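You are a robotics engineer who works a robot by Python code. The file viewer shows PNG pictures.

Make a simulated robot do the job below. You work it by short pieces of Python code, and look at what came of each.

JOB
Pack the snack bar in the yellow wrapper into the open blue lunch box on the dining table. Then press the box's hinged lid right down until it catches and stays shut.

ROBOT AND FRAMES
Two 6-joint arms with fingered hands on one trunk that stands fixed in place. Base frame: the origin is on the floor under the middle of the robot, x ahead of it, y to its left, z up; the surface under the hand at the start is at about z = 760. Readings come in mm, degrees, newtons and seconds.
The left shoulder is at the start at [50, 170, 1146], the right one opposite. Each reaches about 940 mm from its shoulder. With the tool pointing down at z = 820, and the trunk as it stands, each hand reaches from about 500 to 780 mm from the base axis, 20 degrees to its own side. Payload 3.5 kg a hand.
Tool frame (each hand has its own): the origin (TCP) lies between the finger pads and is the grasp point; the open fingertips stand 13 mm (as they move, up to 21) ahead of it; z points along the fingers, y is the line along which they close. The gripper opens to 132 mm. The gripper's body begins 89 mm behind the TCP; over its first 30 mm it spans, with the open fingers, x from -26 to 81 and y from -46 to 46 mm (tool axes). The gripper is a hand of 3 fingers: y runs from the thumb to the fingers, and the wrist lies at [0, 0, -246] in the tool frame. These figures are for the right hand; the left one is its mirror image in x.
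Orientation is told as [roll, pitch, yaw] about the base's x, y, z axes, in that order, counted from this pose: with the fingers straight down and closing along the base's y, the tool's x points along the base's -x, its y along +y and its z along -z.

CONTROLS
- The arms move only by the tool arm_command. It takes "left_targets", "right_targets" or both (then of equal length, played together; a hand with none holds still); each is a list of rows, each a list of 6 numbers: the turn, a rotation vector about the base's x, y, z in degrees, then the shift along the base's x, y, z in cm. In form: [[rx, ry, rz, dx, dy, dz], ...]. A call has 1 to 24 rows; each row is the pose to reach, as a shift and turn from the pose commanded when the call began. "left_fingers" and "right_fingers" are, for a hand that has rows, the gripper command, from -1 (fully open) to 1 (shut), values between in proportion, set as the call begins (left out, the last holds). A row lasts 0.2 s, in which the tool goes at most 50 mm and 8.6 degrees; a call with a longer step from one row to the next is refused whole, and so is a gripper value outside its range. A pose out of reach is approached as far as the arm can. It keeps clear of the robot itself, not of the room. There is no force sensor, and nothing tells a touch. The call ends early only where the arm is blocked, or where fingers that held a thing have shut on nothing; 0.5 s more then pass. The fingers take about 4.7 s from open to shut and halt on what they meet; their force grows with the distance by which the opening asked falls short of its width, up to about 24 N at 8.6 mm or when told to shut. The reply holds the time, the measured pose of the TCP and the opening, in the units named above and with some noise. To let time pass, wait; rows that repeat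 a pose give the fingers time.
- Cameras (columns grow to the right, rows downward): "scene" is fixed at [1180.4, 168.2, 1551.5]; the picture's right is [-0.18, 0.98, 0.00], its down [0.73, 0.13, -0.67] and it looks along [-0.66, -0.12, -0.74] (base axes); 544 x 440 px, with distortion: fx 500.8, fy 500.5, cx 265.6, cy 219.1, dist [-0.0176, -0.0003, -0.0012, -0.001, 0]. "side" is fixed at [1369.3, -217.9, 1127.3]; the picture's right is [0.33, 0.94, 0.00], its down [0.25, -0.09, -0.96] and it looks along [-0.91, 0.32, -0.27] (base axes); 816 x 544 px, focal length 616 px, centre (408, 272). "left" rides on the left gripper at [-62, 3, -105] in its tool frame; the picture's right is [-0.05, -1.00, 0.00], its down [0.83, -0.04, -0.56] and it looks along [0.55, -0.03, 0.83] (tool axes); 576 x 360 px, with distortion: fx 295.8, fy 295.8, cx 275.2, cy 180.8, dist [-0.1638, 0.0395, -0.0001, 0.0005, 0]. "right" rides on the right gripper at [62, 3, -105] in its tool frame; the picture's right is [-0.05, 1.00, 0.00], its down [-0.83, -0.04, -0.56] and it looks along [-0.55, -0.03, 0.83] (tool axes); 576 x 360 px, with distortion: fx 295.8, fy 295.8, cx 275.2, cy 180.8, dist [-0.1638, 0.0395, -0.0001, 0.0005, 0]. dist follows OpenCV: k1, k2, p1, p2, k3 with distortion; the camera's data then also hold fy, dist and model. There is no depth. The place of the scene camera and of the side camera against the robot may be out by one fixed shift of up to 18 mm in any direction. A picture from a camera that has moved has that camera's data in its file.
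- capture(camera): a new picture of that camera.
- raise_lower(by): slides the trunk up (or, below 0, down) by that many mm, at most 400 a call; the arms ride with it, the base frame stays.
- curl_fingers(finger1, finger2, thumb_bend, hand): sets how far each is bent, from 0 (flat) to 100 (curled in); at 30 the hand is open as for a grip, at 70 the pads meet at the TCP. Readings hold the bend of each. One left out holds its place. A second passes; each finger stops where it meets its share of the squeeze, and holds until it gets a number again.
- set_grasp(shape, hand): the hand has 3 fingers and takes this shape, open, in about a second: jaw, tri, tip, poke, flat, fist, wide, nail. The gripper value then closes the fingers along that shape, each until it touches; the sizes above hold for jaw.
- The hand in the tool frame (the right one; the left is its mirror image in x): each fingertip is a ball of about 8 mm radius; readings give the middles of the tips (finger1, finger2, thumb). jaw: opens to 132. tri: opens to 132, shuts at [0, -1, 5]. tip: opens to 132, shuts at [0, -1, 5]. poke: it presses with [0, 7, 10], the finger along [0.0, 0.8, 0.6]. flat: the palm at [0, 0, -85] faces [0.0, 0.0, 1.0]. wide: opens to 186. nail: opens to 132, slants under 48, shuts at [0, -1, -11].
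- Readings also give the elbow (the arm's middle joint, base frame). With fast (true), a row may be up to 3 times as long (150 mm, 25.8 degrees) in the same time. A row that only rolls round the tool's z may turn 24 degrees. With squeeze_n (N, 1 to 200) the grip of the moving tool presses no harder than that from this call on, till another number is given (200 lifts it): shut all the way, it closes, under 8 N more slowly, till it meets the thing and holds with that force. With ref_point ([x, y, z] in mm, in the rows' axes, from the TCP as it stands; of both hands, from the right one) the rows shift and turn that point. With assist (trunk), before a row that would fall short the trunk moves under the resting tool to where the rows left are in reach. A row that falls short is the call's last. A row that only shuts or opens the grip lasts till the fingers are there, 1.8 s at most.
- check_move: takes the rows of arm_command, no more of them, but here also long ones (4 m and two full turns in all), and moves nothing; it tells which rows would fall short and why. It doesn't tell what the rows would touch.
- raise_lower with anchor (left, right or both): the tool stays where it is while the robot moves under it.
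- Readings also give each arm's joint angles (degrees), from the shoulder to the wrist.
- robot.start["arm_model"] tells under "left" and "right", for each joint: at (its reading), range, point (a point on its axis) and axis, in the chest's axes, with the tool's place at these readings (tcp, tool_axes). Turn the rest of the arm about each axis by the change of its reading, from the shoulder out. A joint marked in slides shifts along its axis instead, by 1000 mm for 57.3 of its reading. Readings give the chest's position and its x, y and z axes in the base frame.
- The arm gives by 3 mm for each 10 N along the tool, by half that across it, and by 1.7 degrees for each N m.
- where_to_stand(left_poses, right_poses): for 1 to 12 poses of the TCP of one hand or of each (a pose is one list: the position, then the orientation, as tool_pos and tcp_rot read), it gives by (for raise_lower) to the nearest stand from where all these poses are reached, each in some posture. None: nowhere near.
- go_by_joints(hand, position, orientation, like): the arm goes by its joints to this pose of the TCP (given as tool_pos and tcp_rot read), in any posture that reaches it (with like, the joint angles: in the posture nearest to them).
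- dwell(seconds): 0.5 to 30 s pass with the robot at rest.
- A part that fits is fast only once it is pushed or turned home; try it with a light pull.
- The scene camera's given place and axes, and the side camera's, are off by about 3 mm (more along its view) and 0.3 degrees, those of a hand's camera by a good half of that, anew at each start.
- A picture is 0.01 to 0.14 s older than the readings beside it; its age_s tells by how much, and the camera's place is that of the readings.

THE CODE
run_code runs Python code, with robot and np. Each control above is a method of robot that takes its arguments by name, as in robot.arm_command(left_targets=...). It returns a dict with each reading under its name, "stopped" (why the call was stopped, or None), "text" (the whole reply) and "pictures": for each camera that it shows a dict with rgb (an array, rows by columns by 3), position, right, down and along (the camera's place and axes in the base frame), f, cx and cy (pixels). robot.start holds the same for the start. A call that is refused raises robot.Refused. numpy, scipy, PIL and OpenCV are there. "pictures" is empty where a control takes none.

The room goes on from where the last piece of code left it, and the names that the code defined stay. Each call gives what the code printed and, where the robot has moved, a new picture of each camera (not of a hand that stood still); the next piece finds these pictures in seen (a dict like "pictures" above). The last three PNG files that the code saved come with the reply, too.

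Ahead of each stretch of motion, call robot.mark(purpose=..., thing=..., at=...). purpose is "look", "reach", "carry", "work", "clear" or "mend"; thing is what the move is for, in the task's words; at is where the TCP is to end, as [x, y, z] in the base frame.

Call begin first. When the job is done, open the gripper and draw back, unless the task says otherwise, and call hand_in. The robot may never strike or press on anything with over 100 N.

Request:
begin()

```text
The code runs in /workdir/runs/start0.
clock: 0.0
left_tool_pos: [604.2, 287.9, 1160.7]
left_tcp_rot: [0.1, -0.1, 0.0]
left_width: 132.0
left_shape: jaw
left_bend: [30.0, 30.0, 30.0]
left_fingertips: [[-12.2, 73.7, 4.6], [12.3, 74.5, 5.6], [0.0, -75.3, 3.2]]
left_joint angles: [11.9, 114.9, 0.0, 11.7, -0.1, -114.8, 78.0]
left_elbow: [515.7, 267.3, 1365.5]
right_tool_pos: [652.2, -160.2, 1121.7]
right_tcp_rot: [0.0, 0.0, 0.0]
right_width: 131.9
right_shape: jaw
right_bend: [30.0, 30.0, 30.0]
right_fingertips: [[12.4, 74.1, 5.2], [-11.6, 74.0, 5.6], [0.1, -74.6, 4.4]]
right_joint angles: [-0.8, 110.4, 0.0, 12.7, 0.0, -110.4, -89.2]
right_elbow: [559.7, -164.4, 1331.7]
trunk travel left (down, up): [-631.0, 79.0]
chest position: [0.5, 0.7, 1146.2]
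chest axes: [[1.0, 0.0, -0.0003], [0.0, 1.0, -0.0001], [0.0003, 0.0001, 1.0]]
at 0 s; pictures: scene, right, left, side
```

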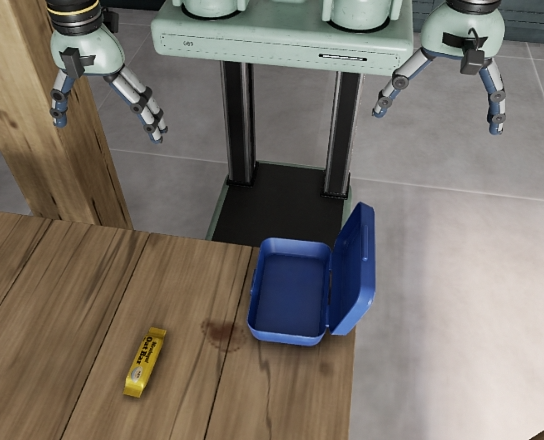

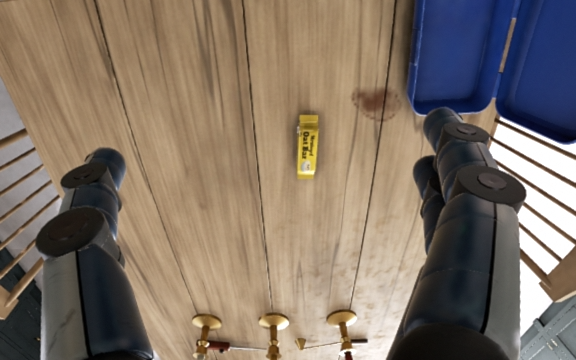

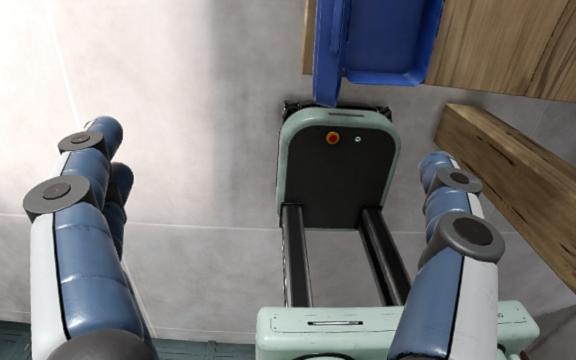

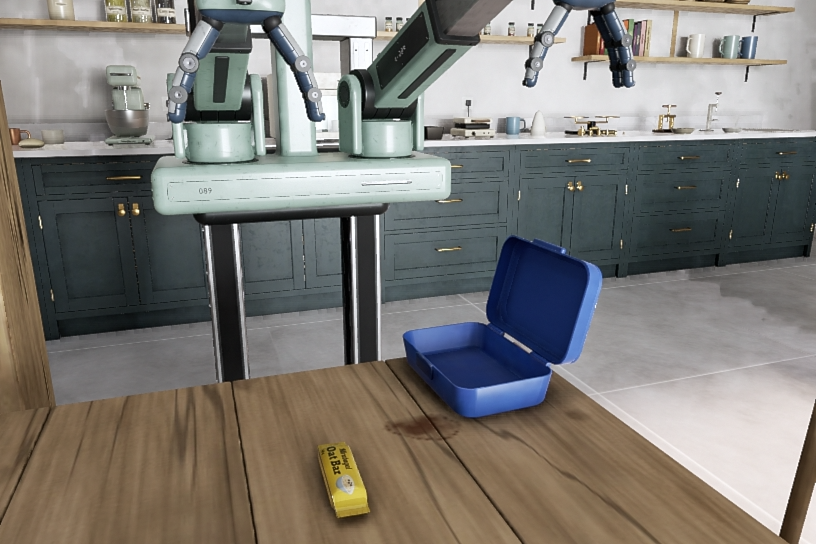

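```python
import numpy as np, cv2
from PIL import Image
P=robot.start['pictures']
for k,v in P.items():
    print(k,{a:(b if a!='rgb' else b.shape) for a,b in v.items()})
def crop(p,box,s,name):
    im=Image.fromarray(p['rgb']).crop(box); im=im.resize((im.width*s,im.height*s),Image.BICUBIC); im.save(name)
crop(P['scene'],(230,190,400,360),6,'a.png')
crop(P['side'],(390,220,620,430),5,'b.png')
crop(P['right'],(276,0,576,200),4,'c.png')
print(robot.start.keys()); print(robot.start['arm_model'])
```

```text
scene {'position': array([1180.4,  168.2, 1551.5]), 'right': array([-0.1812,  0.9834,  0.    ]), 'down': array([ 0.7279,  0.1341, -0.6724]), 'along': array([-0.6613, -0.1219, -0.7402]), 'f': 500.8, 'cx': 265.6, 'cy': 219.1, 'fy': 500.5, 'dist': array([-0.0176, -0.0003, -0.0012, -0.001 ,  0.    ]), 'model': 'radial', 'age_s': 0.116, 'rgb': (440, 544, 3)}
right {'position': array([ 590.2, -157.7, 1226.2]), 'right': array([5.270e-02, 9.986e-01, 9.000e-04]), 'down': array([ 0.8303, -0.0442,  0.5555]), 'along': array([ 0.5548, -0.0285, -0.8315]), 'f': 295.8, 'cx': 275.2, 'cy': 180.8, 'fy': 295.8, 'dist': array([-1.638e-01,  3.950e-02, -1.000e-04,  5.000e-04,  0.000e+00]), 'model': 'radial', 'age_s': 0.019, 'rgb': (360, 576, 3)}
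left {'position': array([ 665.8,  290.5, 1265.7]), 'right': array([ 0.0521, -0.9986, -0.0011]), 'down': array([-0.8309, -0.044 ,  0.5546]), 'along': array([-0.5539, -0.028 , -0.8321]), 'f': 295.8, 'cx': 275.2, 'cy': 180.8, 'fy': 295.8, 'dist': array([-1.638e-01,  3.950e-02, -1.000e-04,  5.000e-04,  0.000e+00]), 'model': 'radial', 'age_s': 0.016, 'rgb': (360, 576, 3)}
side {'position': array([1369.3, -217.9, 1127.3]), 'right': array([0.3276, 0.9448, 0.    ]), 'down': array([ 0.2505, -0.0869, -0.9642]), 'along': array([-0.911 ,  0.3159, -0.2652]), 'f': 615.5, 'cx': 408.0, 'cy': 272.0, 'age_s': 0.079, 'rgb': (544, 816, 3)}
dict_keys(['stopped', 'text', 'clock', 'left_tool_pos', 'left_tcp_rot', 'left_width', 'left_shape', 'left_bend', 'left_fingertips', 'left_joint angles', 'left_elbow', 'right_tool_pos', 'right_tcp_rot', 'right_width', 'right_shape', 'right_bend', 'right_fingertips', 'right_joint angles', 'right_elbow', 'trunk travel left (down, up)', 'chest position', 'chest axes', 'pictures', 'arm_model'])
{'left': {'at': [11.94, 114.91, 0.01, 11.72, -0.09, -114.79, 78.02], 'range': [[-107.0, 107.0], [38.0, 138.0], [0.0, 0.0], [0.0, 16.0], [-164.0, 164.0], [-115.0, 115.0], [-172.0, 172.0]], 'point': [[49.7, 169.8, -129.3], [49.7, 169.8, 0.7], [315.8, 226.1, 127.2], [515.1, 268.3, 221.9], [515.1, 268.3, 221.9], [603.8, 287.0, 264.0], [604.0, 287.2, 199.0]], 'axis': [[-0.0003, -0.0001, 1.0], [0.207, -0.9783, -0.0001], [0.0, 0.0, 0.0], [0.8872, 0.1876, 0.4215], [-0.8872, -0.1876, -0.4215], [0.2076, -0.9782, -0.0016], [-0.0021, -0.0021, 1.0]], 'slides': [False, False, False, True, False, False, False], 'tcp': [604.3, 287.5, 17.7], 'tool_axes': [[-1.0, -0.0001, -0.0021], [-0.0001, 1.0, 0.0021], [0.0021, 0.0021, -1.0]]}, 'right': {'at': [-0.84, 110.36, 0.0, 12.72, 0.0, -110.36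, -89.16], 'range': [[-107.0, 107.0], [38.0, 138.0], [0.0, 0.0], [0.0, 16.0], [-164.0, 164.0], [-115.0, 115.0], [-172.0, 172.0]], 'point': [[49.7, -170.2, -129.3], [49.7, -170.2, 0.7], [330.9, -166.1, 105.2], [557.6, -162.8, 189.4], [557.6, -162.8, 189.4], [651.4, -161.4, 224.3], [651.4, -161.4, 159.3]], 'axis': [[0.0003, 0.0001, -1.0], [0.0146, -0.9999, -0.0001], [0.0, 0.0, 0.0], [0.9373, 0.0136, 0.3483], [0.9373, 0.0136, 0.3483], [0.0146, -0.9999, -0.0001], [0.0004, 0.0001, -1.0]], 'slides': [False, False, False, True, False, False, False], 'tcp': [651.4, -161.4, -22.1], 'tool_axes': [[-1.0, 0.0, -0.0004], [0.0, 1.0, 0.0001], [0.0004, 0.0001, -1.0]]}}
at 0 s; pictures: a.png, b.png, c.png
```

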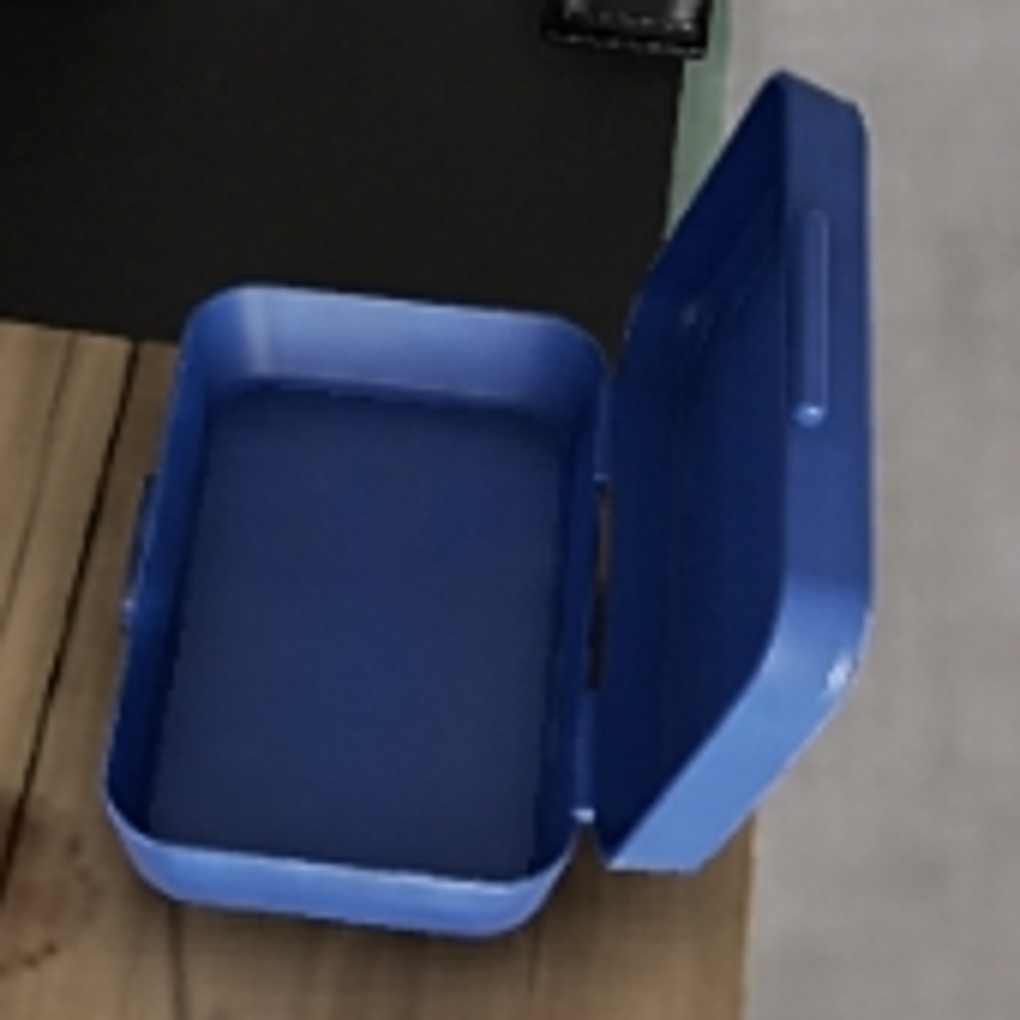

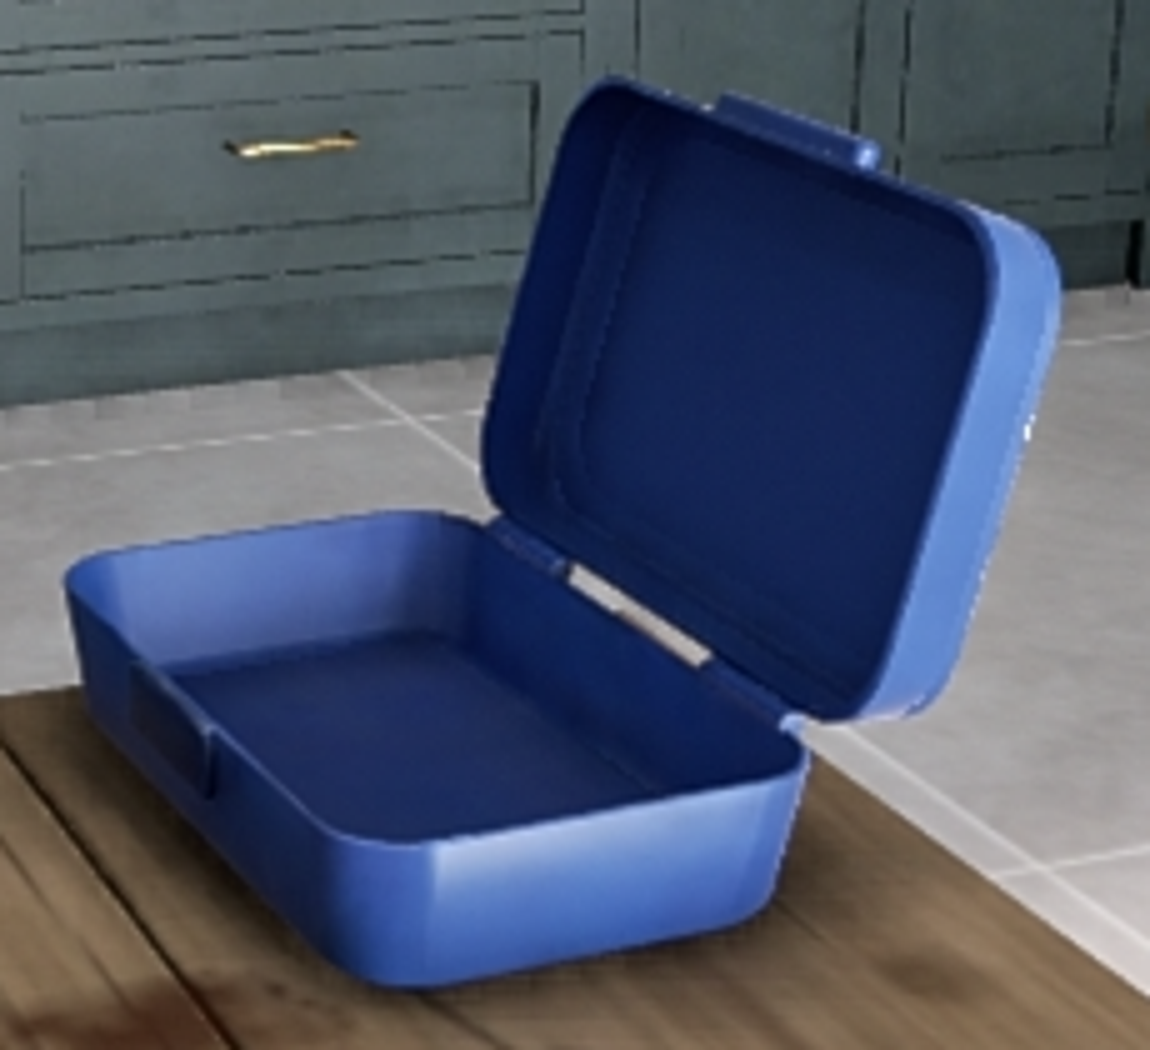

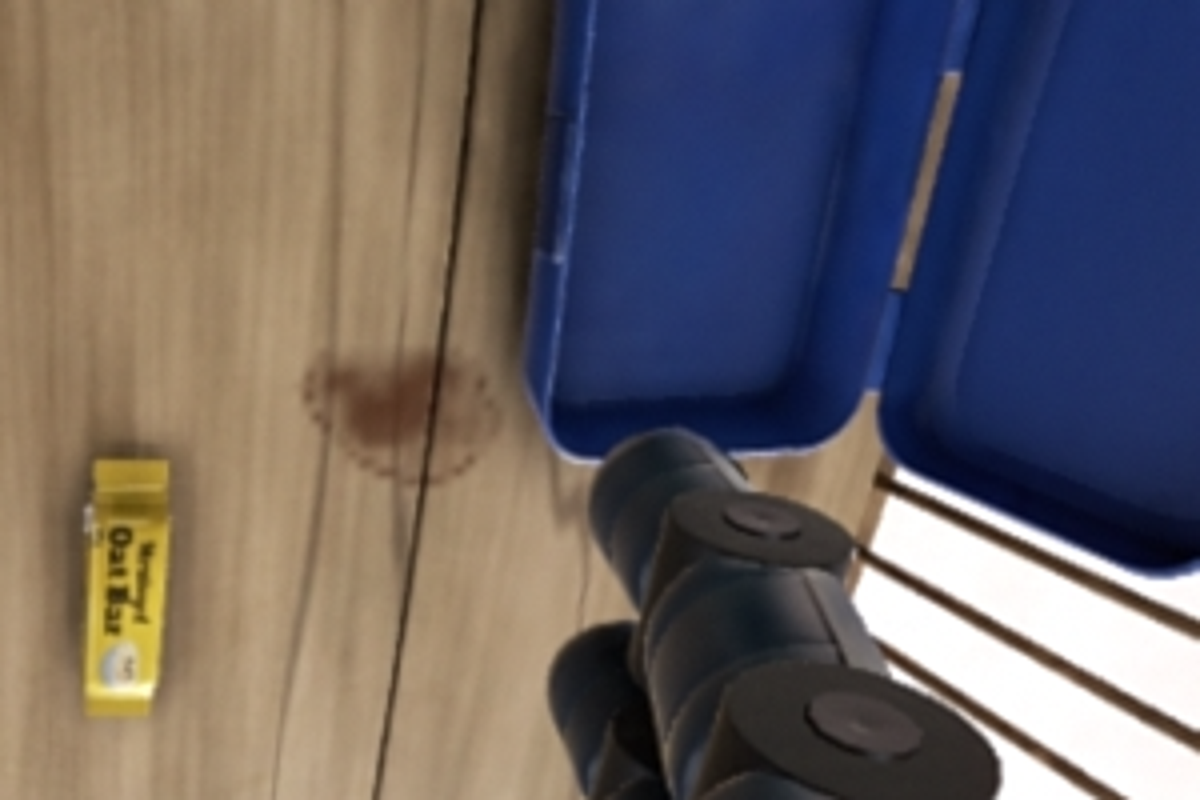

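```python
from scipy.spatial.transform import Rotation as Rot
from scipy.optimize import least_squares
def K(p): return np.array([[p['f'],0,p['cx']],[0,p.get('fy',p['f']),p['cy']],[0,0,1.]])
def D(p): return np.array(p.get('dist',np.zeros(5)),float)
def Rc(p): return np.array([p['right'],p['down'],p['along']],float)
def ray(p,uv,sh=0):
    n=cv2.undistortPointsIter(np.array([[uv]],float),K(p),D(p),None,None,(3,100,1e-9))[0,0]
    d=Rc(p).T@np.array([n[0],n[1],1]); return np.array(p['position'])+sh,d/np.linalg.norm(d)
def proj(p,X,sh=0):
    X=np.atleast_2d(np.array(X,float)); c=(X-np.array(p['position'])-sh)@Rc(p).T
    return cv2.projectPoints(c,np.zeros(3),np.zeros(3),K(p),D(p))[0][:,0]
def onz(p,uv,z,sh=0):
    o,d=ray(p,uv,sh); return o+d*(z-o[2])/d[2]
def tri(rs):
    A=np.zeros((3,3));b=np.zeros(3)
    for o,d in rs:
        M=np.eye(3)-np.outer(d,d);A+=M;b+=M@o
    X=np.linalg.solve(A,b)
    return X,[round(float(np.linalg.norm(np.cross(X-o,d))),1) for o,d in rs]
R0=np.diag([-1.,1,-1])
def Rtool(rpy): return Rot.from_euler('xyz',rpy,degrees=True).as_matrix()@R0
def tips(r,h): return np.array(r[h+'_tool_pos'])+np.array(r[h+'_fingertips'])@Rtool(r[h+'_tcp_rot']).T
np.set_printoptions(precision=1,suppress=True)
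def cropm(p,box,s,name,pts=(),lines=()):
    im=Image.fromarray(p['rgb']).crop(box); im=np.array(im.resize((im.width*s,im.height*s),Image.BICUBIC))
    f=lambda q:(int(round((q[0]+.5-box[0])*s)),int(round((q[1]+.5-box[1])*s)))
    for q in pts: cv2.circle(im,f(q),3,(255,0,0),-1)
    for L in lines:
        for a,b in zip(L[:-1],L[1:]): cv2.line(im,f(a),f(b),(255,255,0),1)
    Image.fromarray(im).save(name)
T=np.vstack([tips(robot.start,'right'),tips(robot.start,'left')])
print(T)
for k in ['scene','side']: print(proj(P[k],T))
cropm(P['scene'],(30,70,530,160),3,'a.png',proj(P['scene'],T))
cropm(P['side'],(150,40,660,140),3,'b.png',proj(P['side'],T))
cropm(P['left'],(280,0,480,130),6,'c.png')
```

```text
[[ 639.8  -86.1 1116.5]
 [ 663.8  -86.2 1116.1]
 [ 652.1 -234.8 1117.3]
 [ 616.4  361.6 1156.2]
 [ 591.9  362.4 1155.2]
 [ 604.2  212.6 1157.4]]
[[158.4 123.9]
 [152.8 134.6]
 [ 56.9 117.3]
 [492.5 126.7]
 [490.6 116.2]
 [376.5 107.9]]
[[308.6 112.5]
 [312.5 113.2]
 [170.6 112.6]
 [623.   81.3]
 [612.4  82.6]
 [524.5  79.5]]
at 0 s; pictures: a.png, b.png, c.png
```

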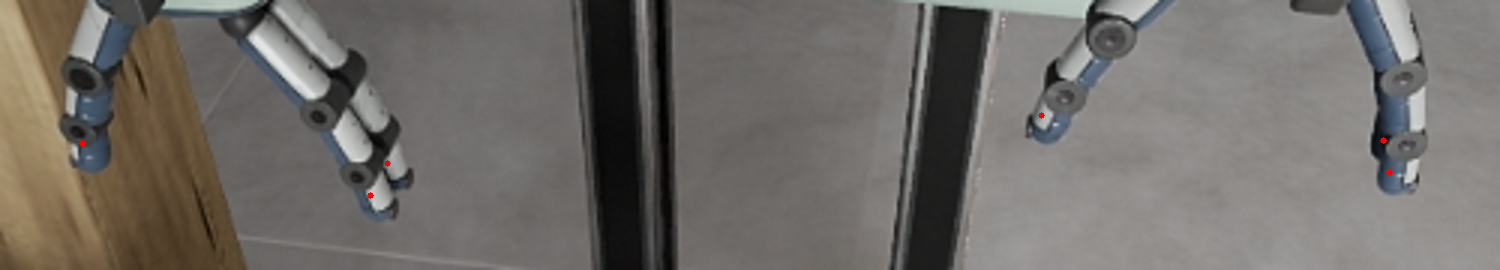

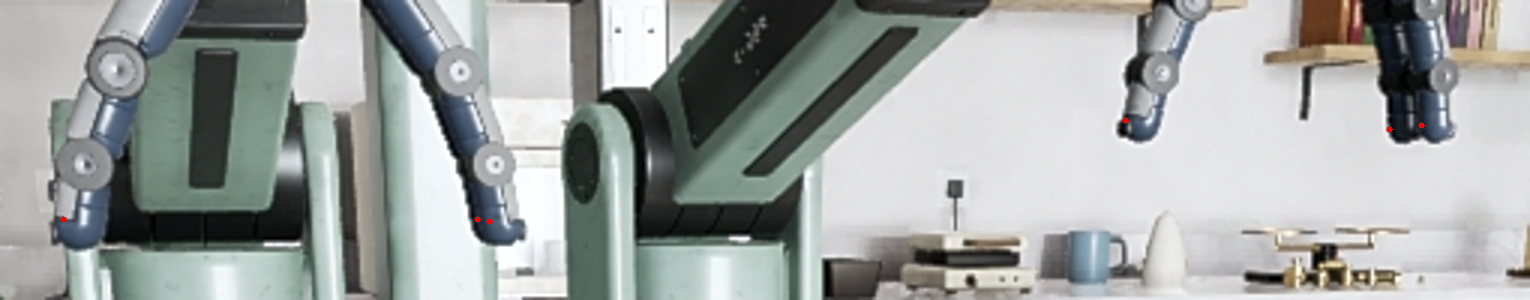

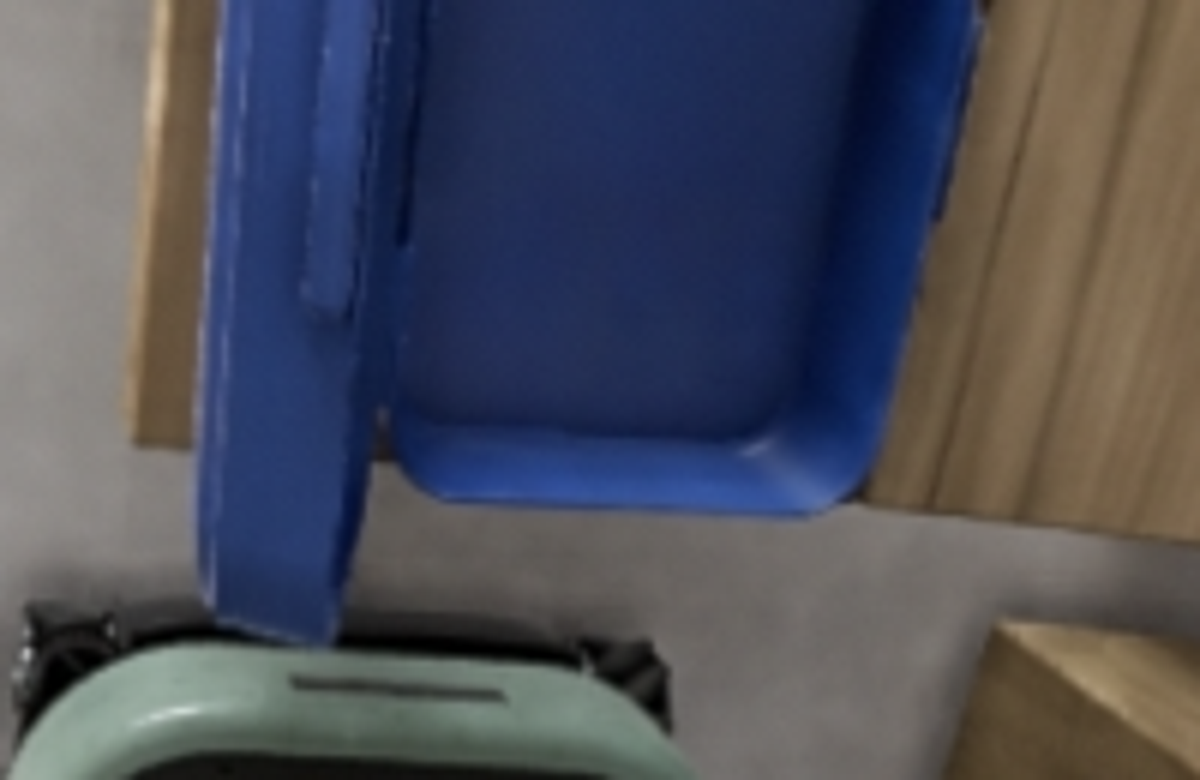

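```python
def un(q,o,s): return (o[0]+q[0]/s-.5,o[1]+q[1]/s-.5)
obs={'scene':[(2,un((92,157),(30,70),3)),(1,un((378,206),(30,70),3)),(0,un((397,176),(30,70),3)),(5,un((1047,128),(30,70),3)),(3,un((1395,180),(30,70),3))],
'side':[(2,un((82,228),(150,40),3)),(1,un((502,226),(150,40),3)),(5,un((1141,124),(150,40),3)),(3,un((1436,126),(150,40),3)),(4,un((1404,128),(150,40),3))]}
for k in obs:
    f=lambda s:np.concatenate([proj(P[k],T[i],s)[0]-uv for i,uv in obs[k]])
    r=least_squares(f,np.zeros(3));print(k,r.x,r.fun)
f=lambda s:np.concatenate([proj(P[k],T[i],s)[0]-uv for k in obs for i,uv in obs[k]])
r=least_squares(f,np.zeros(3));print(r.x,r.fun)
SH={'scene':r.x,'side':r.x,'left':0,'right':0}
sc=lambda q:('scene',un(q,(230,190),6)); sd=lambda q:('side',un(q,(390,220),5)); rt=lambda q:('right',un(q,(276,0),4)); lf=lambda q:('left',un(q,(280,0),6))
feat={'hinge gap far(x+)':[sc((596,688)),sd((706,662)),rt((900,290))],
'hinge gap near':[sc((604,485)),sd((570,572)),rt((951,72)),lf((403,245))],
'hinge end x+':[sc((583,818)),sd((795,722)),rt((872,392))],
'tab x+':[sc((810,415)),sd((870,148))],
'tab x-':[sc((815,213)),sd((725,97)),lf((328,310))],
'catch x+':[sc((128,605)),sd((208,730)),rt((545,258))]}
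for n,o in feat.items(): print(n,*tri([ray(P[k],uv,SH[k]) for k,uv in o]))
cropm(P['scene'],(105,315,185,410),8,'a.png')
cropm(P['side'],(300,430,390,530),8,'b.png')
cropm(P['right'],(275,100,345,190),8,'c.png')
```

```text
scene [-1.  -3.9  5.3] [ 0.  -0.9  0.4  0.2 -0.5 -0.5  0.2 -0.2 -0.2  1.3]
side [-4.5 -5.3  1.5] [-0.8 -1.4  1.1 -0.2 -0.2 -0.2 -0.   0.9 -0.1  1.5]
[-4.7 -4.9  2. ] [-1.1 -1.1 -0.2  0.  -1.  -0.7  1.3 -0.6  1.9  1.2 -1.1 -0.9  0.9  0.2
 -0.5  0.2 -0.2  1.2 -0.3  1.8]
hinge gap far(x+) [689.7 183.9 805.6] [3.9, 2.1, 4.4]
hinge gap near [613.3 181.5 803.1] [2.9, 3.6, 4.2, 0.9]
hinge end x+ [731.5 185.2 804.7] [2.7, 2.7, 4.0]
tab x+ [685.7 228.  944.1] [1.2, 1.2]
tab x- [616.3 226.  943.8] [1.7, 0.8, 1.0]
catch x+ [681.6  41.8 801.3] [3.8, 3.9, 7.1]
at 0 s; pictures: a.png, b.png, c.png
```

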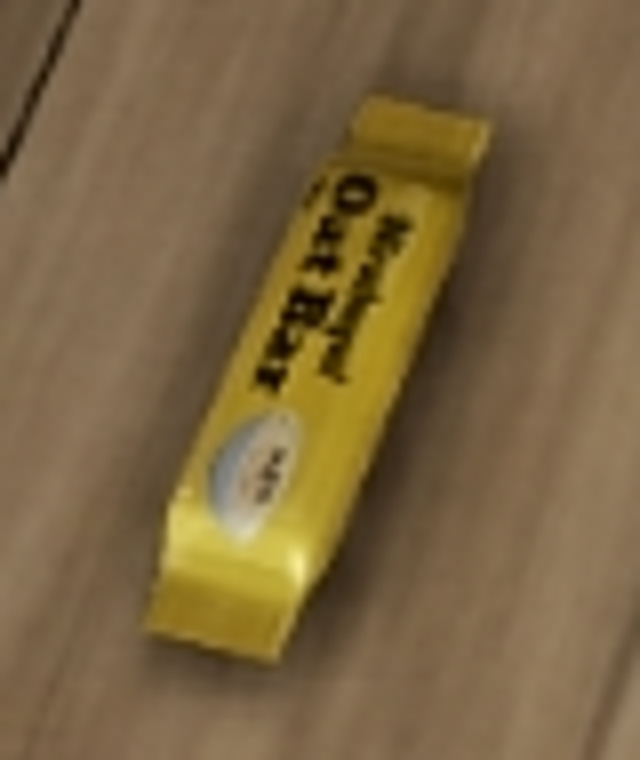

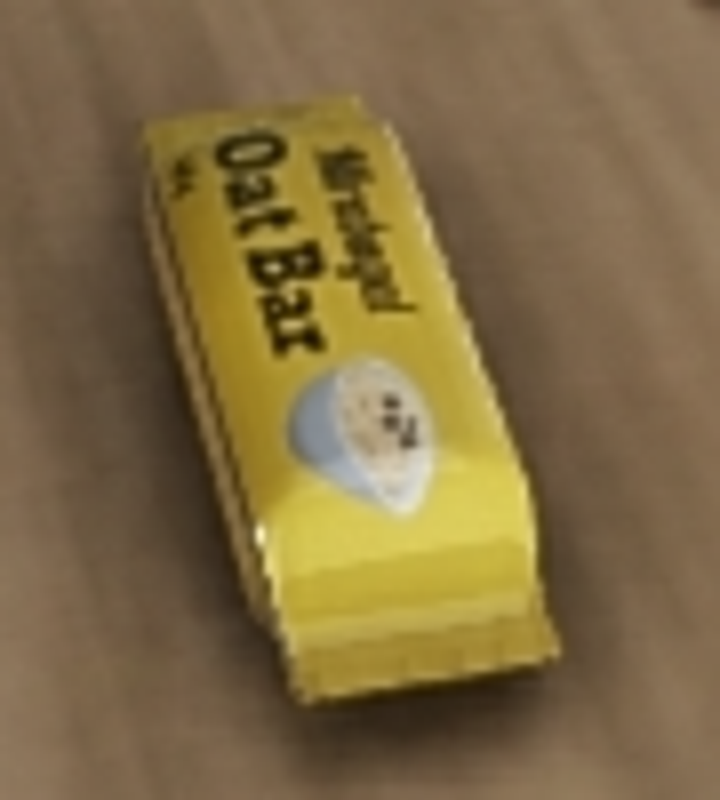

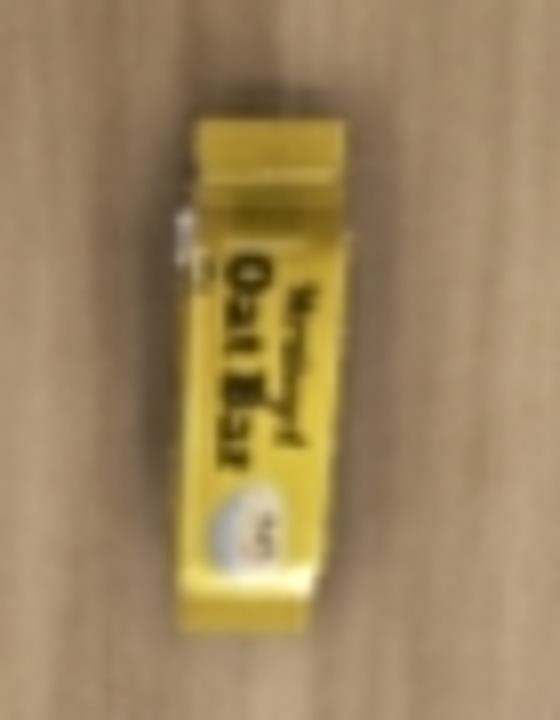

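```python
sc2=lambda q:('scene',un(q,(105,315),8)); sd2=lambda q:('side',un(q,(300,430),8)); rt2=lambda q:('right',un(q,(275,100),8))
feat.update({'bar x+ y-':[sc2((145,630)),sd2((298,702)),rt2((178,632))],
'bar x+ y+':[sc2((278,661)),sd2((562,657)),rt2((307,632))],
'bar x- y-':[sc2((367,95)),rt2((196,120))],
'bar x- y+':[sc2((493,122)),rt2((346,120)),sd2((358,96))],
'O':[sc2((351,197)),sd2((250,152)),rt2((246,275))],
'bowl':[sc2((256,473)),sd2((362,432)),rt2((251,533))],
'stain':[('scene',(219.5,332.5)),('side',(414,429)),rt((378,405))]})
names=list(feat)
X0=np.array([tri([ray(P[k],uv,SH[k]) for k,uv in feat[n]])[0] for n in names])
cams=['scene','side','right','left']
def adj(p,dp,dr):
    q=dict(p);R=Rot.from_rotvec(dr,degrees=True).as_matrix()
    q['position']=np.array(p['position'])+dp
    for a in['right','down','along']: q[a]=R@np.array(p[a])
    return q
def mk(x):
    return {k:adj(P[k],x[3+6*i:6+6*i]+(x[:3] if i<2 else 0),x[6+6*i:9+6*i]) for i,k in enumerate(cams)}
def res(x):
    Q=mk(x);X=x[27:].reshape(-1,3);r=[x[:3]/10]
    for i in range(4):
        s=1 if i<2 else .6
        r+= [x[3+6*i:6+6*i]/(2.5*s),x[6+6*i:9+6*i]/(.25*s)]
    for k in obs:
        for i,uv in obs[k]: r.append((proj(Q[k],T[i])[0]-uv)/.8)
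    for j,n in enumerate(names):
        for k,uv in feat[n]: r.append((proj(Q[k],X[j])[0]-uv)/(.6 if n!='stain' else 2))
    return np.concatenate(r)
rr=least_squares(res,np.r_[np.zeros(27),X0.ravel()],loss='soft_l1')
xb=rr.x;Q=mk(xb)
np.set_printoptions(precision=2)
print(xb[:3],xb[3:27].reshape(4,6),np.sqrt(np.mean(rr.fun**2)))
np.set_printoptions(precision=1)
for n in names: print(n,*tri([ray(Q[k],uv) for k,uv in feat[n]]))
# table points
print('seam ends',tri([ray(Q['scene'],sc((135,342))[1]),ray(Q['side'],(385.5,360.5)),ray(Q['left'],lf((932,512))[1])]))
print(tri([ray(Q['scene'],(149.5,232.5)),ray(Q['side'],(231,381.5))]))
```

```text
[-1.65 -3.52  4.2 ] [[ 0.42 -0.68  2.17 -0.18 -0.16 -0.19]
 [-0.53  0.46 -1.68 -0.25  0.03  0.21]
 [-0.7   3.71  0.29  0.14  0.05  0.06]
 [-0.3  -0.21  0.11  0.   -0.01  0.01]] 0.6575138318999368
hinge gap far(x+) [689.5 185.2 804.6] [1.0, 0.7, 0.7]
hinge gap near [613.2 182.2 802.7] [1.2, 1.4, 0.2, 0.6]
hinge end x+ [731.4 186.5 803.6] [0.5, 0.4, 0.4]
tab x+ [686.2 228.1 942.3] [0.0, 0.0]
tab x- [616.  226.  941.9] [0.4, 0.4, 0.5]
catch x+ [681.5  42.7 800.5] [1.3, 1.7, 2.8]
bar x+ y- [ 892.3 -127.8  766.7] [0.8, 0.5, 0.4]
bar x+ y+ [894.  -97.9 766.9] [0.3, 0.3, 0.1]
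bar x- y- [ 766.9 -122.7  767.8] [0.1, 0.1]
bar x- y+ [768.4 -92.3 767.6] [0.5, 0.4, 0.3]
O [ 797.2 -113.4  779.2] [0.3, 0.4, 0.2]
bowl [ 860.2 -112.6  777.6] [0.3, 0.4, 0.4]
stain [750.8  -2.5 756. ] [2.0, 1.4, 1.1]
seam ends (array([555.1,  15.3, 767. ]), [4.7, 7.6, 10.5])
(array([ 548.3, -201.2,  758.2]), [0.2, 0.2])
at 0 s; pictures: none, as the robot has not moved
```

```python
for n,q in {'rim x- mid':(400,298),'rim x+ mid':(330,864),'rim y- a':(180,345),'rim y- b':(105,770),'rim y+ ':(592,600)}.items(): print(n,onz(Q['scene'],sc(q)[1],803.5))
for n,q in {'rim x-':(620,508),'rim y-':(900,370),'rim y- b':(975,40)}.items(): print('L',n,onz(Q['left'],lf(q)[1],803.5))
for n,q in {'rim x+':(780,455),'rim y-':(548,400),'rim y- b':(592,20)}.items(): print('R',n,onz(Q['right'],rt(q)[1],803.5))
print('table corner',onz(Q['left'],lf((130,443))[1],757),onz(Q['scene'],(355,335),757),onz(Q['scene'],(349,438),757))
print('bar width',onz(Q['right'],rt2((180,400))[1],772),onz(Q['right'],rt2((338,400))[1],772),onz(Q['scene'],sc2((232,350))[1],775),onz(Q['scene'],sc2((398,395))[1],762))
def rrect(a0,a1,b0,b1,r):
    pts=[]
    for (cx,cy,t0) in[(a1-r,b1-r,0),(a0+r,b1-r,90),(a0+r,b0+r,180),(a1-r,b0+r,270)]:
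        for t in np.radians(np.linspace(t0,t0+90,6)): pts.append((cx+r*np.cos(t),cy+r*np.sin(t)))
    return np.array(pts+[pts[0]])
H=np.array([651.3,183.7,803.6]); byaw=2.1
def boxlines(ang,H=H,byaw=byaw,L=98,w0=-4,w1=-139,dep=29):
    Rb=Rot.from_euler('z',byaw,degrees=True).as_matrix()
    o=rrect(-L,L,w1,w0,22);out=[]
    out.append(np.c_[o,np.zeros(len(o))]@Rb.T+H)
    out.append(np.c_[o,np.full(len(o),-46.5)]@Rb.T+H)
    Rl=Rot.from_euler('x',-ang,degrees=True).as_matrix()
    for z in(0,dep): out.append(np.c_[o,np.full(len(o),z)]@Rl.T@Rb.T+H)
    return out
Ls=boxlines(104)
cropm(Q['scene'],(230,190,400,360),6,'a.png',lines=[proj(Q['scene'],l) for l in Ls])
cropm(Q['side'],(390,220,620,430),5,'b.png',lines=[proj(Q['side'],l) for l in Ls])
cropm(Q['left'],(280,0,480,130),6,'c.png',lines=[proj(Q['left'],l) for l in Ls])
print(robot.where_to_stand(right_poses=[[830,-110,772,0,0,-2.4],[651,110,776,0,0,2]])['text'])
print(robot.check_move(right_targets=[[0,0,-2.4,17.8,5,-25],[0,0,-2.4,17.8,5,-35],[0,0,2,0,27,-25],[0,0,2,0,27,-34.5]])['text'])
```

```text
rim x- mid [549.9 108.3 803.5]
rim x+ mid [758.6 117.5 803.5]
rim y- a [581.8  41.2 803.5]
rim y- b [740.   49.2 803.5]
rim y+  [657.  181.4 803.5]
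L rim x- [551.7 113.2 803.5]
L rim y- [595.7  45.1 803.5]
L rim y- b [676.9  47.5 803.5]
R rim x+ [757.8 152.9 803.5]
R rim y- [734.4  48.2 803.5]
R rim y- b [601.1  43.6 803.5]
table corner [547.9 240.7 757. ] [713.7 239.1 757. ] [894.9 241.1 757. ]
bar width [ 829.2 -127.2  772. ] [830.9 -92.9 772. ] [ 834.1 -128.   775. ] [831.9 -94.4 762. ]
by: None
right hand would fall short: row 1, 2, 3 (row 1: joint 3 at its end (1 is at the shoulder); short by 156.0 mm and 1.0 degrees; another posture of the arm reaches the last pose; with assist the robot looks for a place from which the rows are in reach)
right fingertips at the last pose, as now bent (base frame): [[637.0, 182.0, 773.0], [661.0, 183.0, 773.0], [654.0, 34.0, 774.0]]
at 0 s; pictures: scene, side, a.png, b.png, c.png
```

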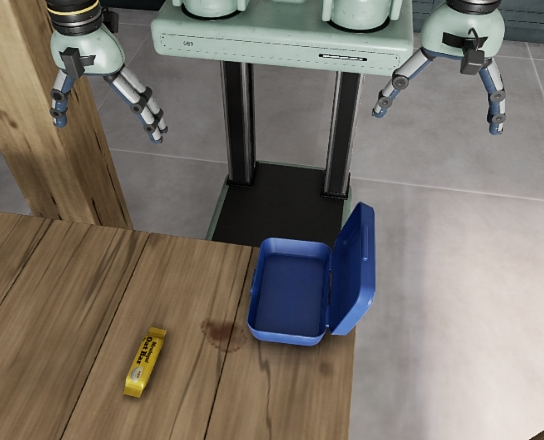

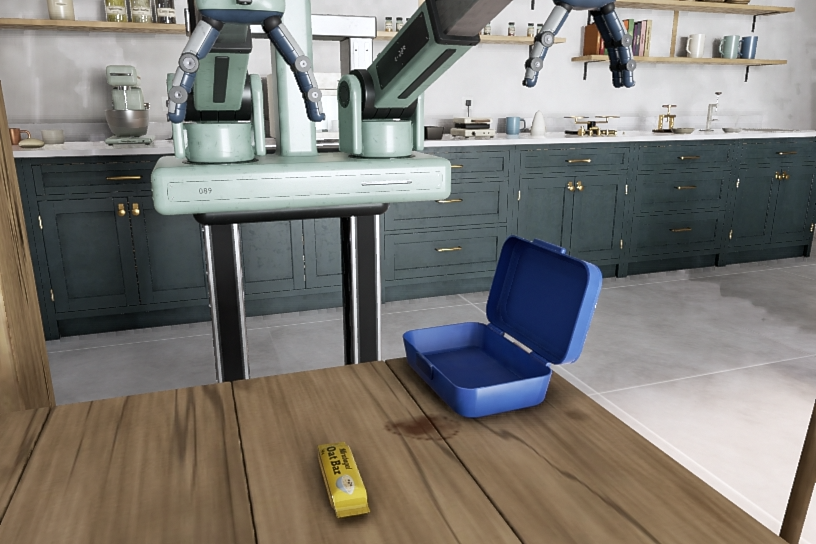

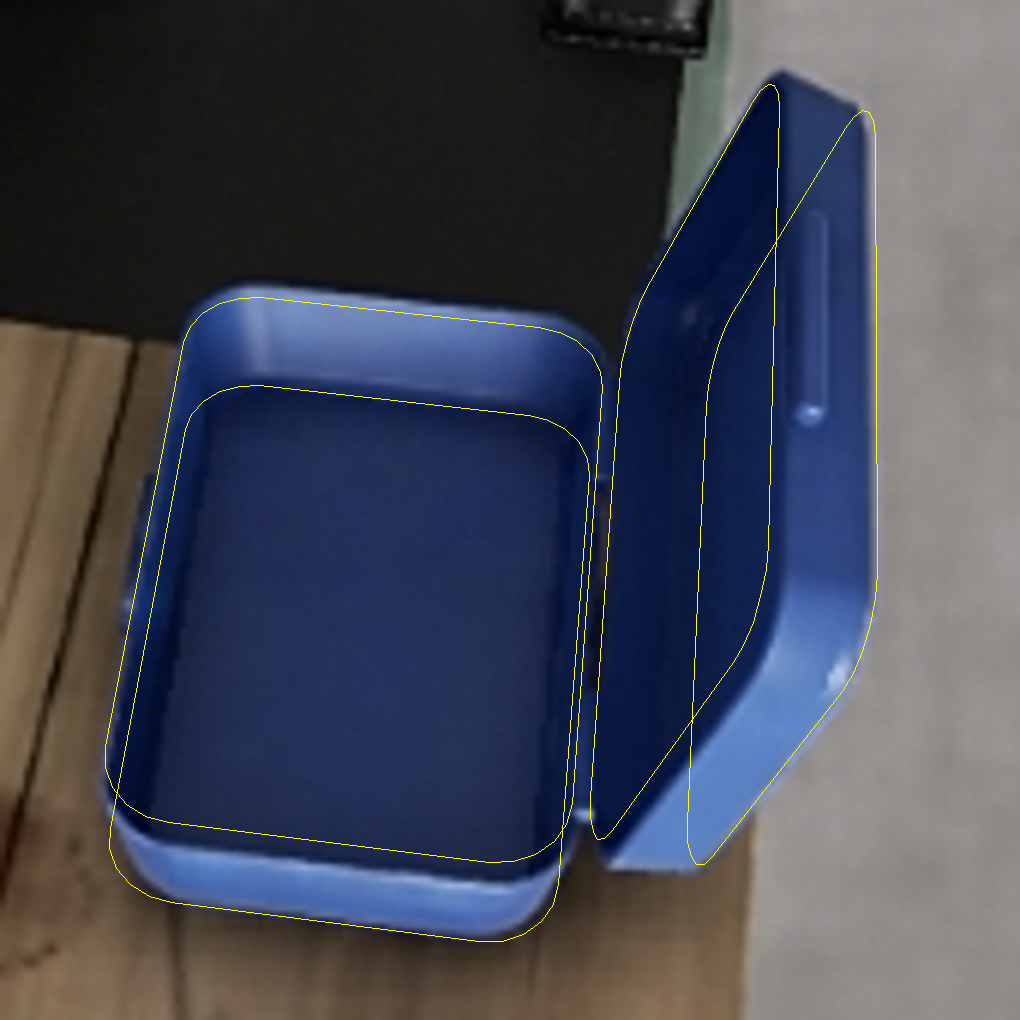

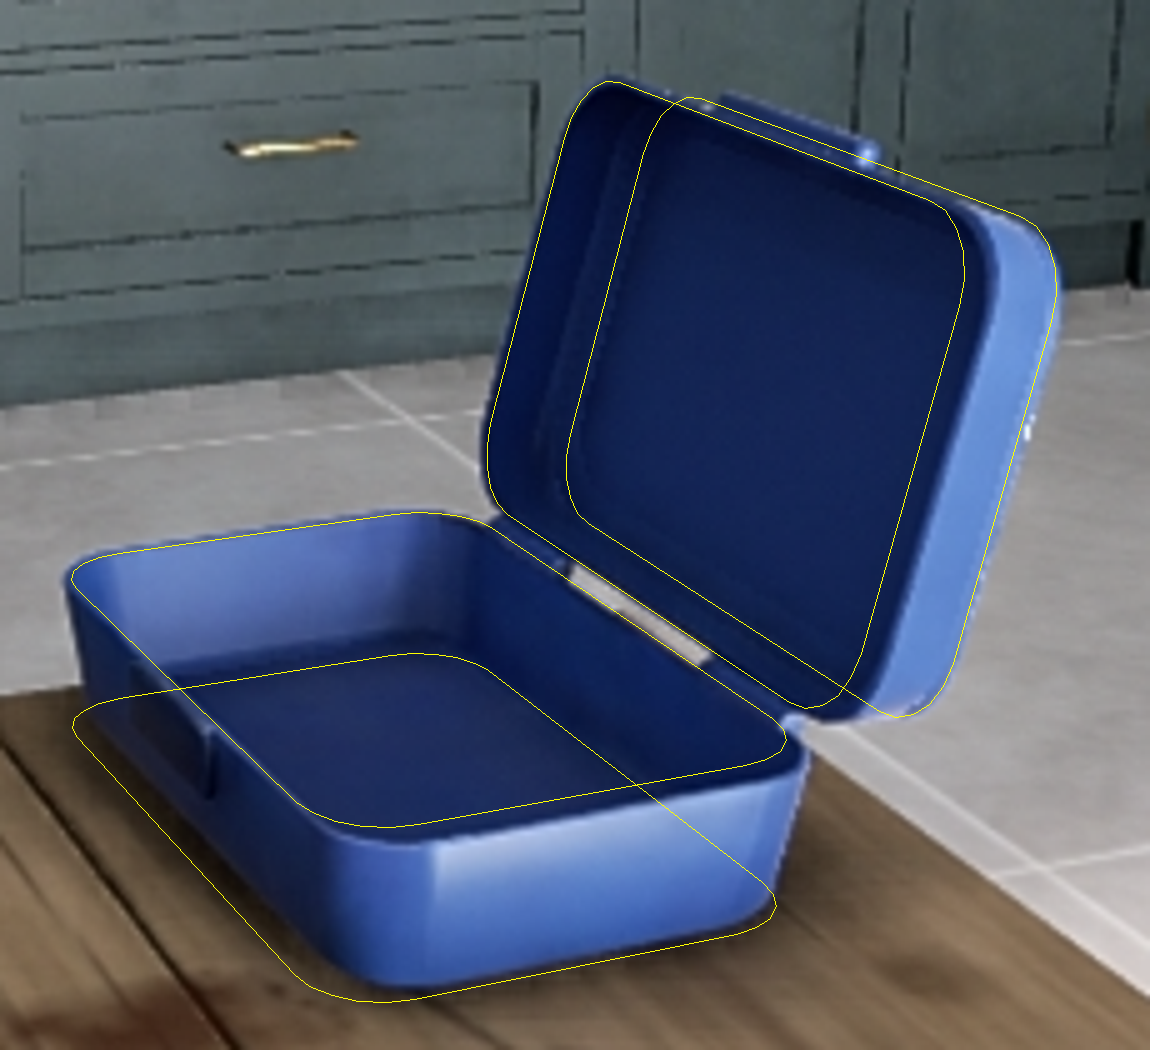

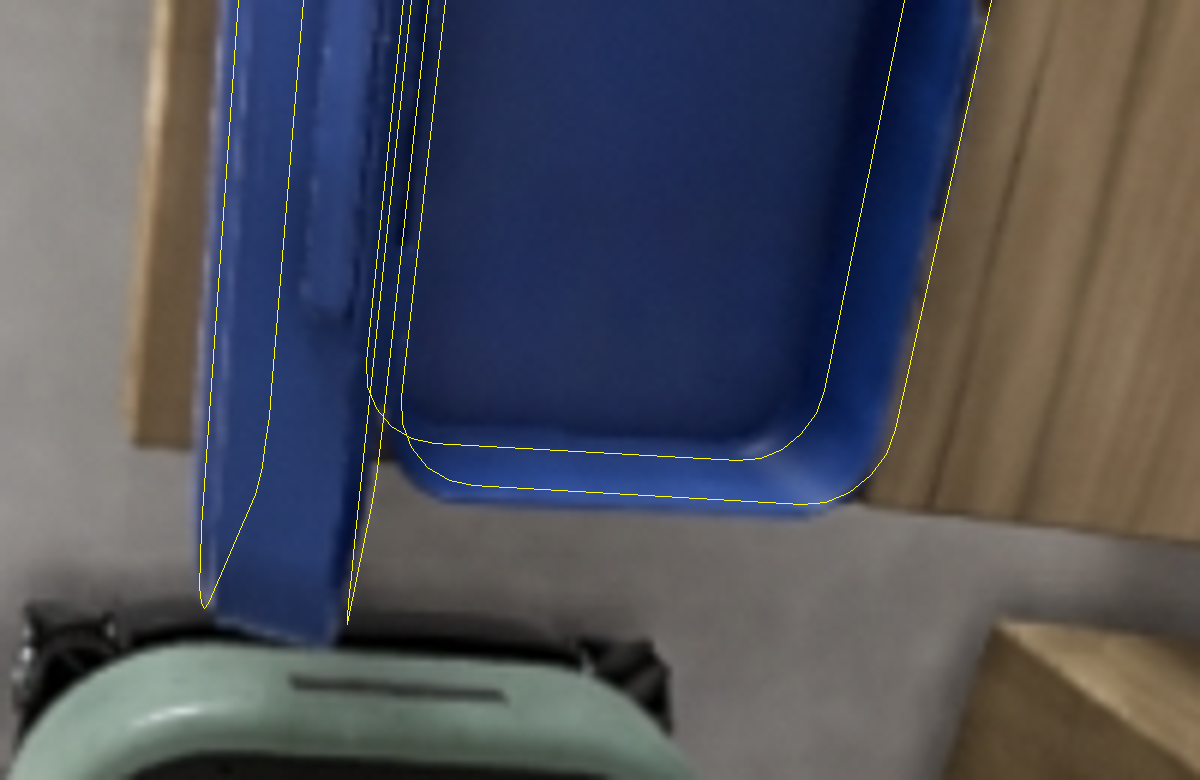

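```python
from scipy.spatial.transform import Slerp
from scipy.interpolate import PchipInterpolator, CubicSpline
H=np.array([652.0,184.2,803.6])
cmd={'right':(np.array([652.0,-160.5,1121.7]),Rot.identity()),'left':(np.array([604.2,287.9,1160.7]),Rot.identity())}
def E(r): return Rot.from_euler('xyz',r,degrees=True)
def rows(h,poses):
    p0,r0=cmd[h]
    return [list(map(float,np.r_[(r*r0.inv()).as_rotvec(degrees=True),(np.array(p)-p0)/10])) for p,r in poses]
def ease(n,a=.3):
    t=np.linspace(0,1,401);v=np.minimum(1,np.minimum(t,1-t)/a+.08);s=np.r_[0,np.cumsum((v[1:]+v[:-1])/2)];s/=s[-1]
    return np.interp(np.arange(1,n+1)/n,t,s)
def bez(ctrl,s):
    from math import comb
    c=np.array(ctrl,float);m=len(c)-1;t=np.linspace(0,1,600)[:,None]
    B=sum(comb(m,i)*t**i*(1-t)**(m-i)*c[i] for i in range(m+1))
    L=np.r_[0,np.cumsum(np.linalg.norm(np.diff(B,axis=0),axis=1))];L/=L[-1]
    return np.array([np.interp(s,L,B[:,k]) for k in range(3)]).T
def path(h,ctrl,rpy,n):
    p0,r0=cmd[h];s=ease(n);ps=bez([p0]+list(ctrl),s)
    sl=Slerp([0,1],Rot.concatenate([r0,E(rpy)]))
    return [(p,sl(min(1,x))) for p,x in zip(ps,s)]
def steps(h,poses):
    a=[cmd[h]]+poses
    return max(np.linalg.norm(b[0]-c[0]) for b,c in zip(a[1:],a[:-1])),max(np.degrees((b[1]*c[1].inv()).magnitude()) for b,c in zip(a[1:],a[:-1]))
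def go(right=None,left=None,**kw):
    global last
    if right: kw['right_targets']=rows('right',right)
    if left: kw['left_targets']=rows('left',left)
    last=robot.arm_command(**kw)
    for h,ps in(('right',right),('left',left)):
        if ps:
            cmd[h]=(np.array(ps[-1][0],float),ps[-1][1])
            print(h,'cmd',cmd[h][0],'at',last[h+'_tool_pos'],last[h+'_tcp_rot'],'w',last[h+'_width'],'\n tips',last[h+'_fingertips'],tips(last,h).round(1).tolist(),'\n joints',last[h+'_joint angles'])
    print('stopped',last['stopped'],'chest',last['chest position'],'t',last['clock'])
    return last
for x,th in[(813,16),(813,18),(813,20),(813,21),(820,22),(826,24)]:
    print(x,th,robot.check_move(right_targets=rows('right',[([x-20,-109,835],E([0,-th,-2.4])),([x,-109.5,781],E([0,-th,-2.4]))]))['text'][:230])
```

```text
813 16 right hand would fall short: row 2 (row 2: joint 3 at its end (1 is at the shoulder); short by 21.0 mm and 0.0 degrees; the last pose is in reach with the trunk moved by -100.0 mm; with assist the robot looks for a place from whic
813 18 right hand would fall short: row 2 (row 2: joint 3 at its end (1 is at the shoulder); short by 9.0 mm and 0.0 degrees; the last pose is in reach with the trunk moved by -50.0 mm; with assist the robot looks for a place from which 
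813 20 every row is in reach
right fingertips at the last pose, as now bent (base frame): [[806.0, -36.0, 773.0], [829.0, -37.0, 781.0], [811.0, -185.0, 778.0]]
813 21 every row is in reach
right fingertips at the last pose, as now bent (base frame): [[806.0, -36.0, 773.0], [829.0, -37.0, 782.0], [811.0, -185.0, 778.0]]
820 22 every row is in reach
right fingertips at the last pose, as now bent (base frame): [[814.0, -36.0, 773.0], [836.0, -37.0, 782.0], [818.0, -185.0, 778.0]]
826 24 every row is in reach
right fingertips at the last pose, as now bent (base frame): [[820.0, -36.0, 773.0], [842.0, -37.0, 782.0], [824.0, -185.0, 778.0]]
at 0 s; pictures: scene, side
```

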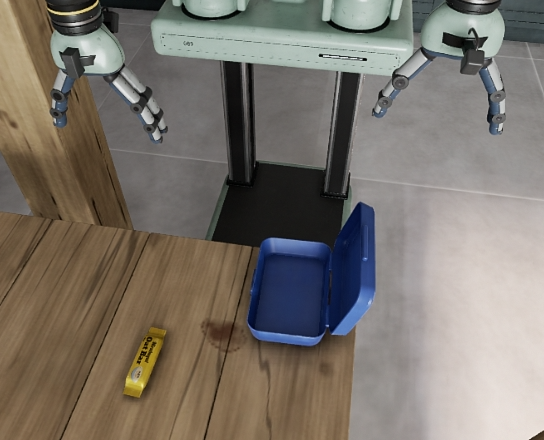

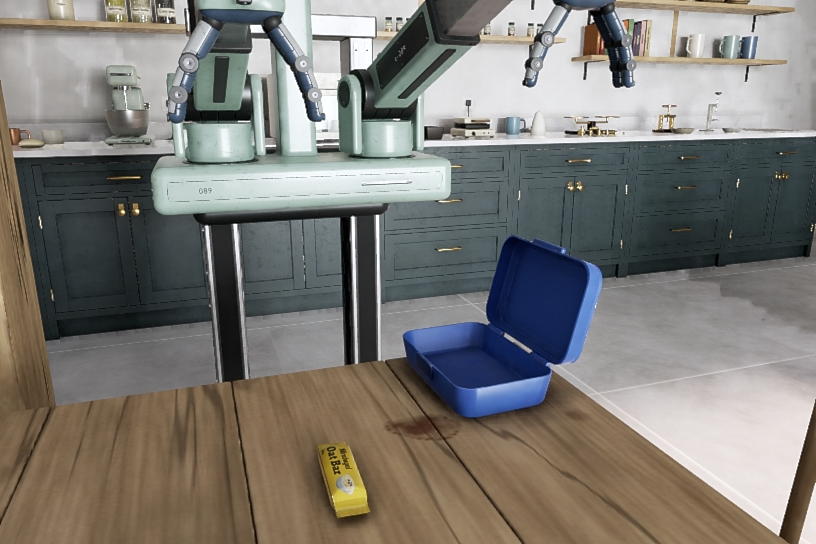

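```python
ps=path('right',[[755,-112,950],[798,-109,830]],[0,-21,-2.4],13)
print(steps('right',ps))
c=robot.check_move(right_targets=rows('right',ps))['text'];print(c)
if c.startswith('every'):
    robot.mark(purpose='reach',thing='snack bar in the yellow wrapper',at=[813,-109.5,782])
    r1=go(right=ps,right_fingers=0.1)
```

```text
(np.float64(34.15866326980542), np.float64(2.179113677080171))
every row is in reach
right fingertips at the last pose, as now bent (base frame): [[791.0, -35.0, 822.0], [814.0, -36.0, 831.0], [796.0, -185.0, 827.0]]
right cmd [ 798. -109.  830.] at [797.2, -110.9, 831.1] [-0.1, -21.0, -2.4] w 58.9 
 tips [[11.8, 37.0, 5.1], [-11.9, 37.4, 5.0], [0.1, -39.4, 3.4]] [[789.6, -73.6, 822.0], [811.7, -74.1, 830.6], [796.6, -150.3, 828.0]] 
 joints [-5.5, 82.8, 0.0, 14.1, -3.3, -61.9, -81.0]
stopped None chest [0.6, 0.7, 1146.2] t 3.9
at 4 s; pictures: scene, right, side
```

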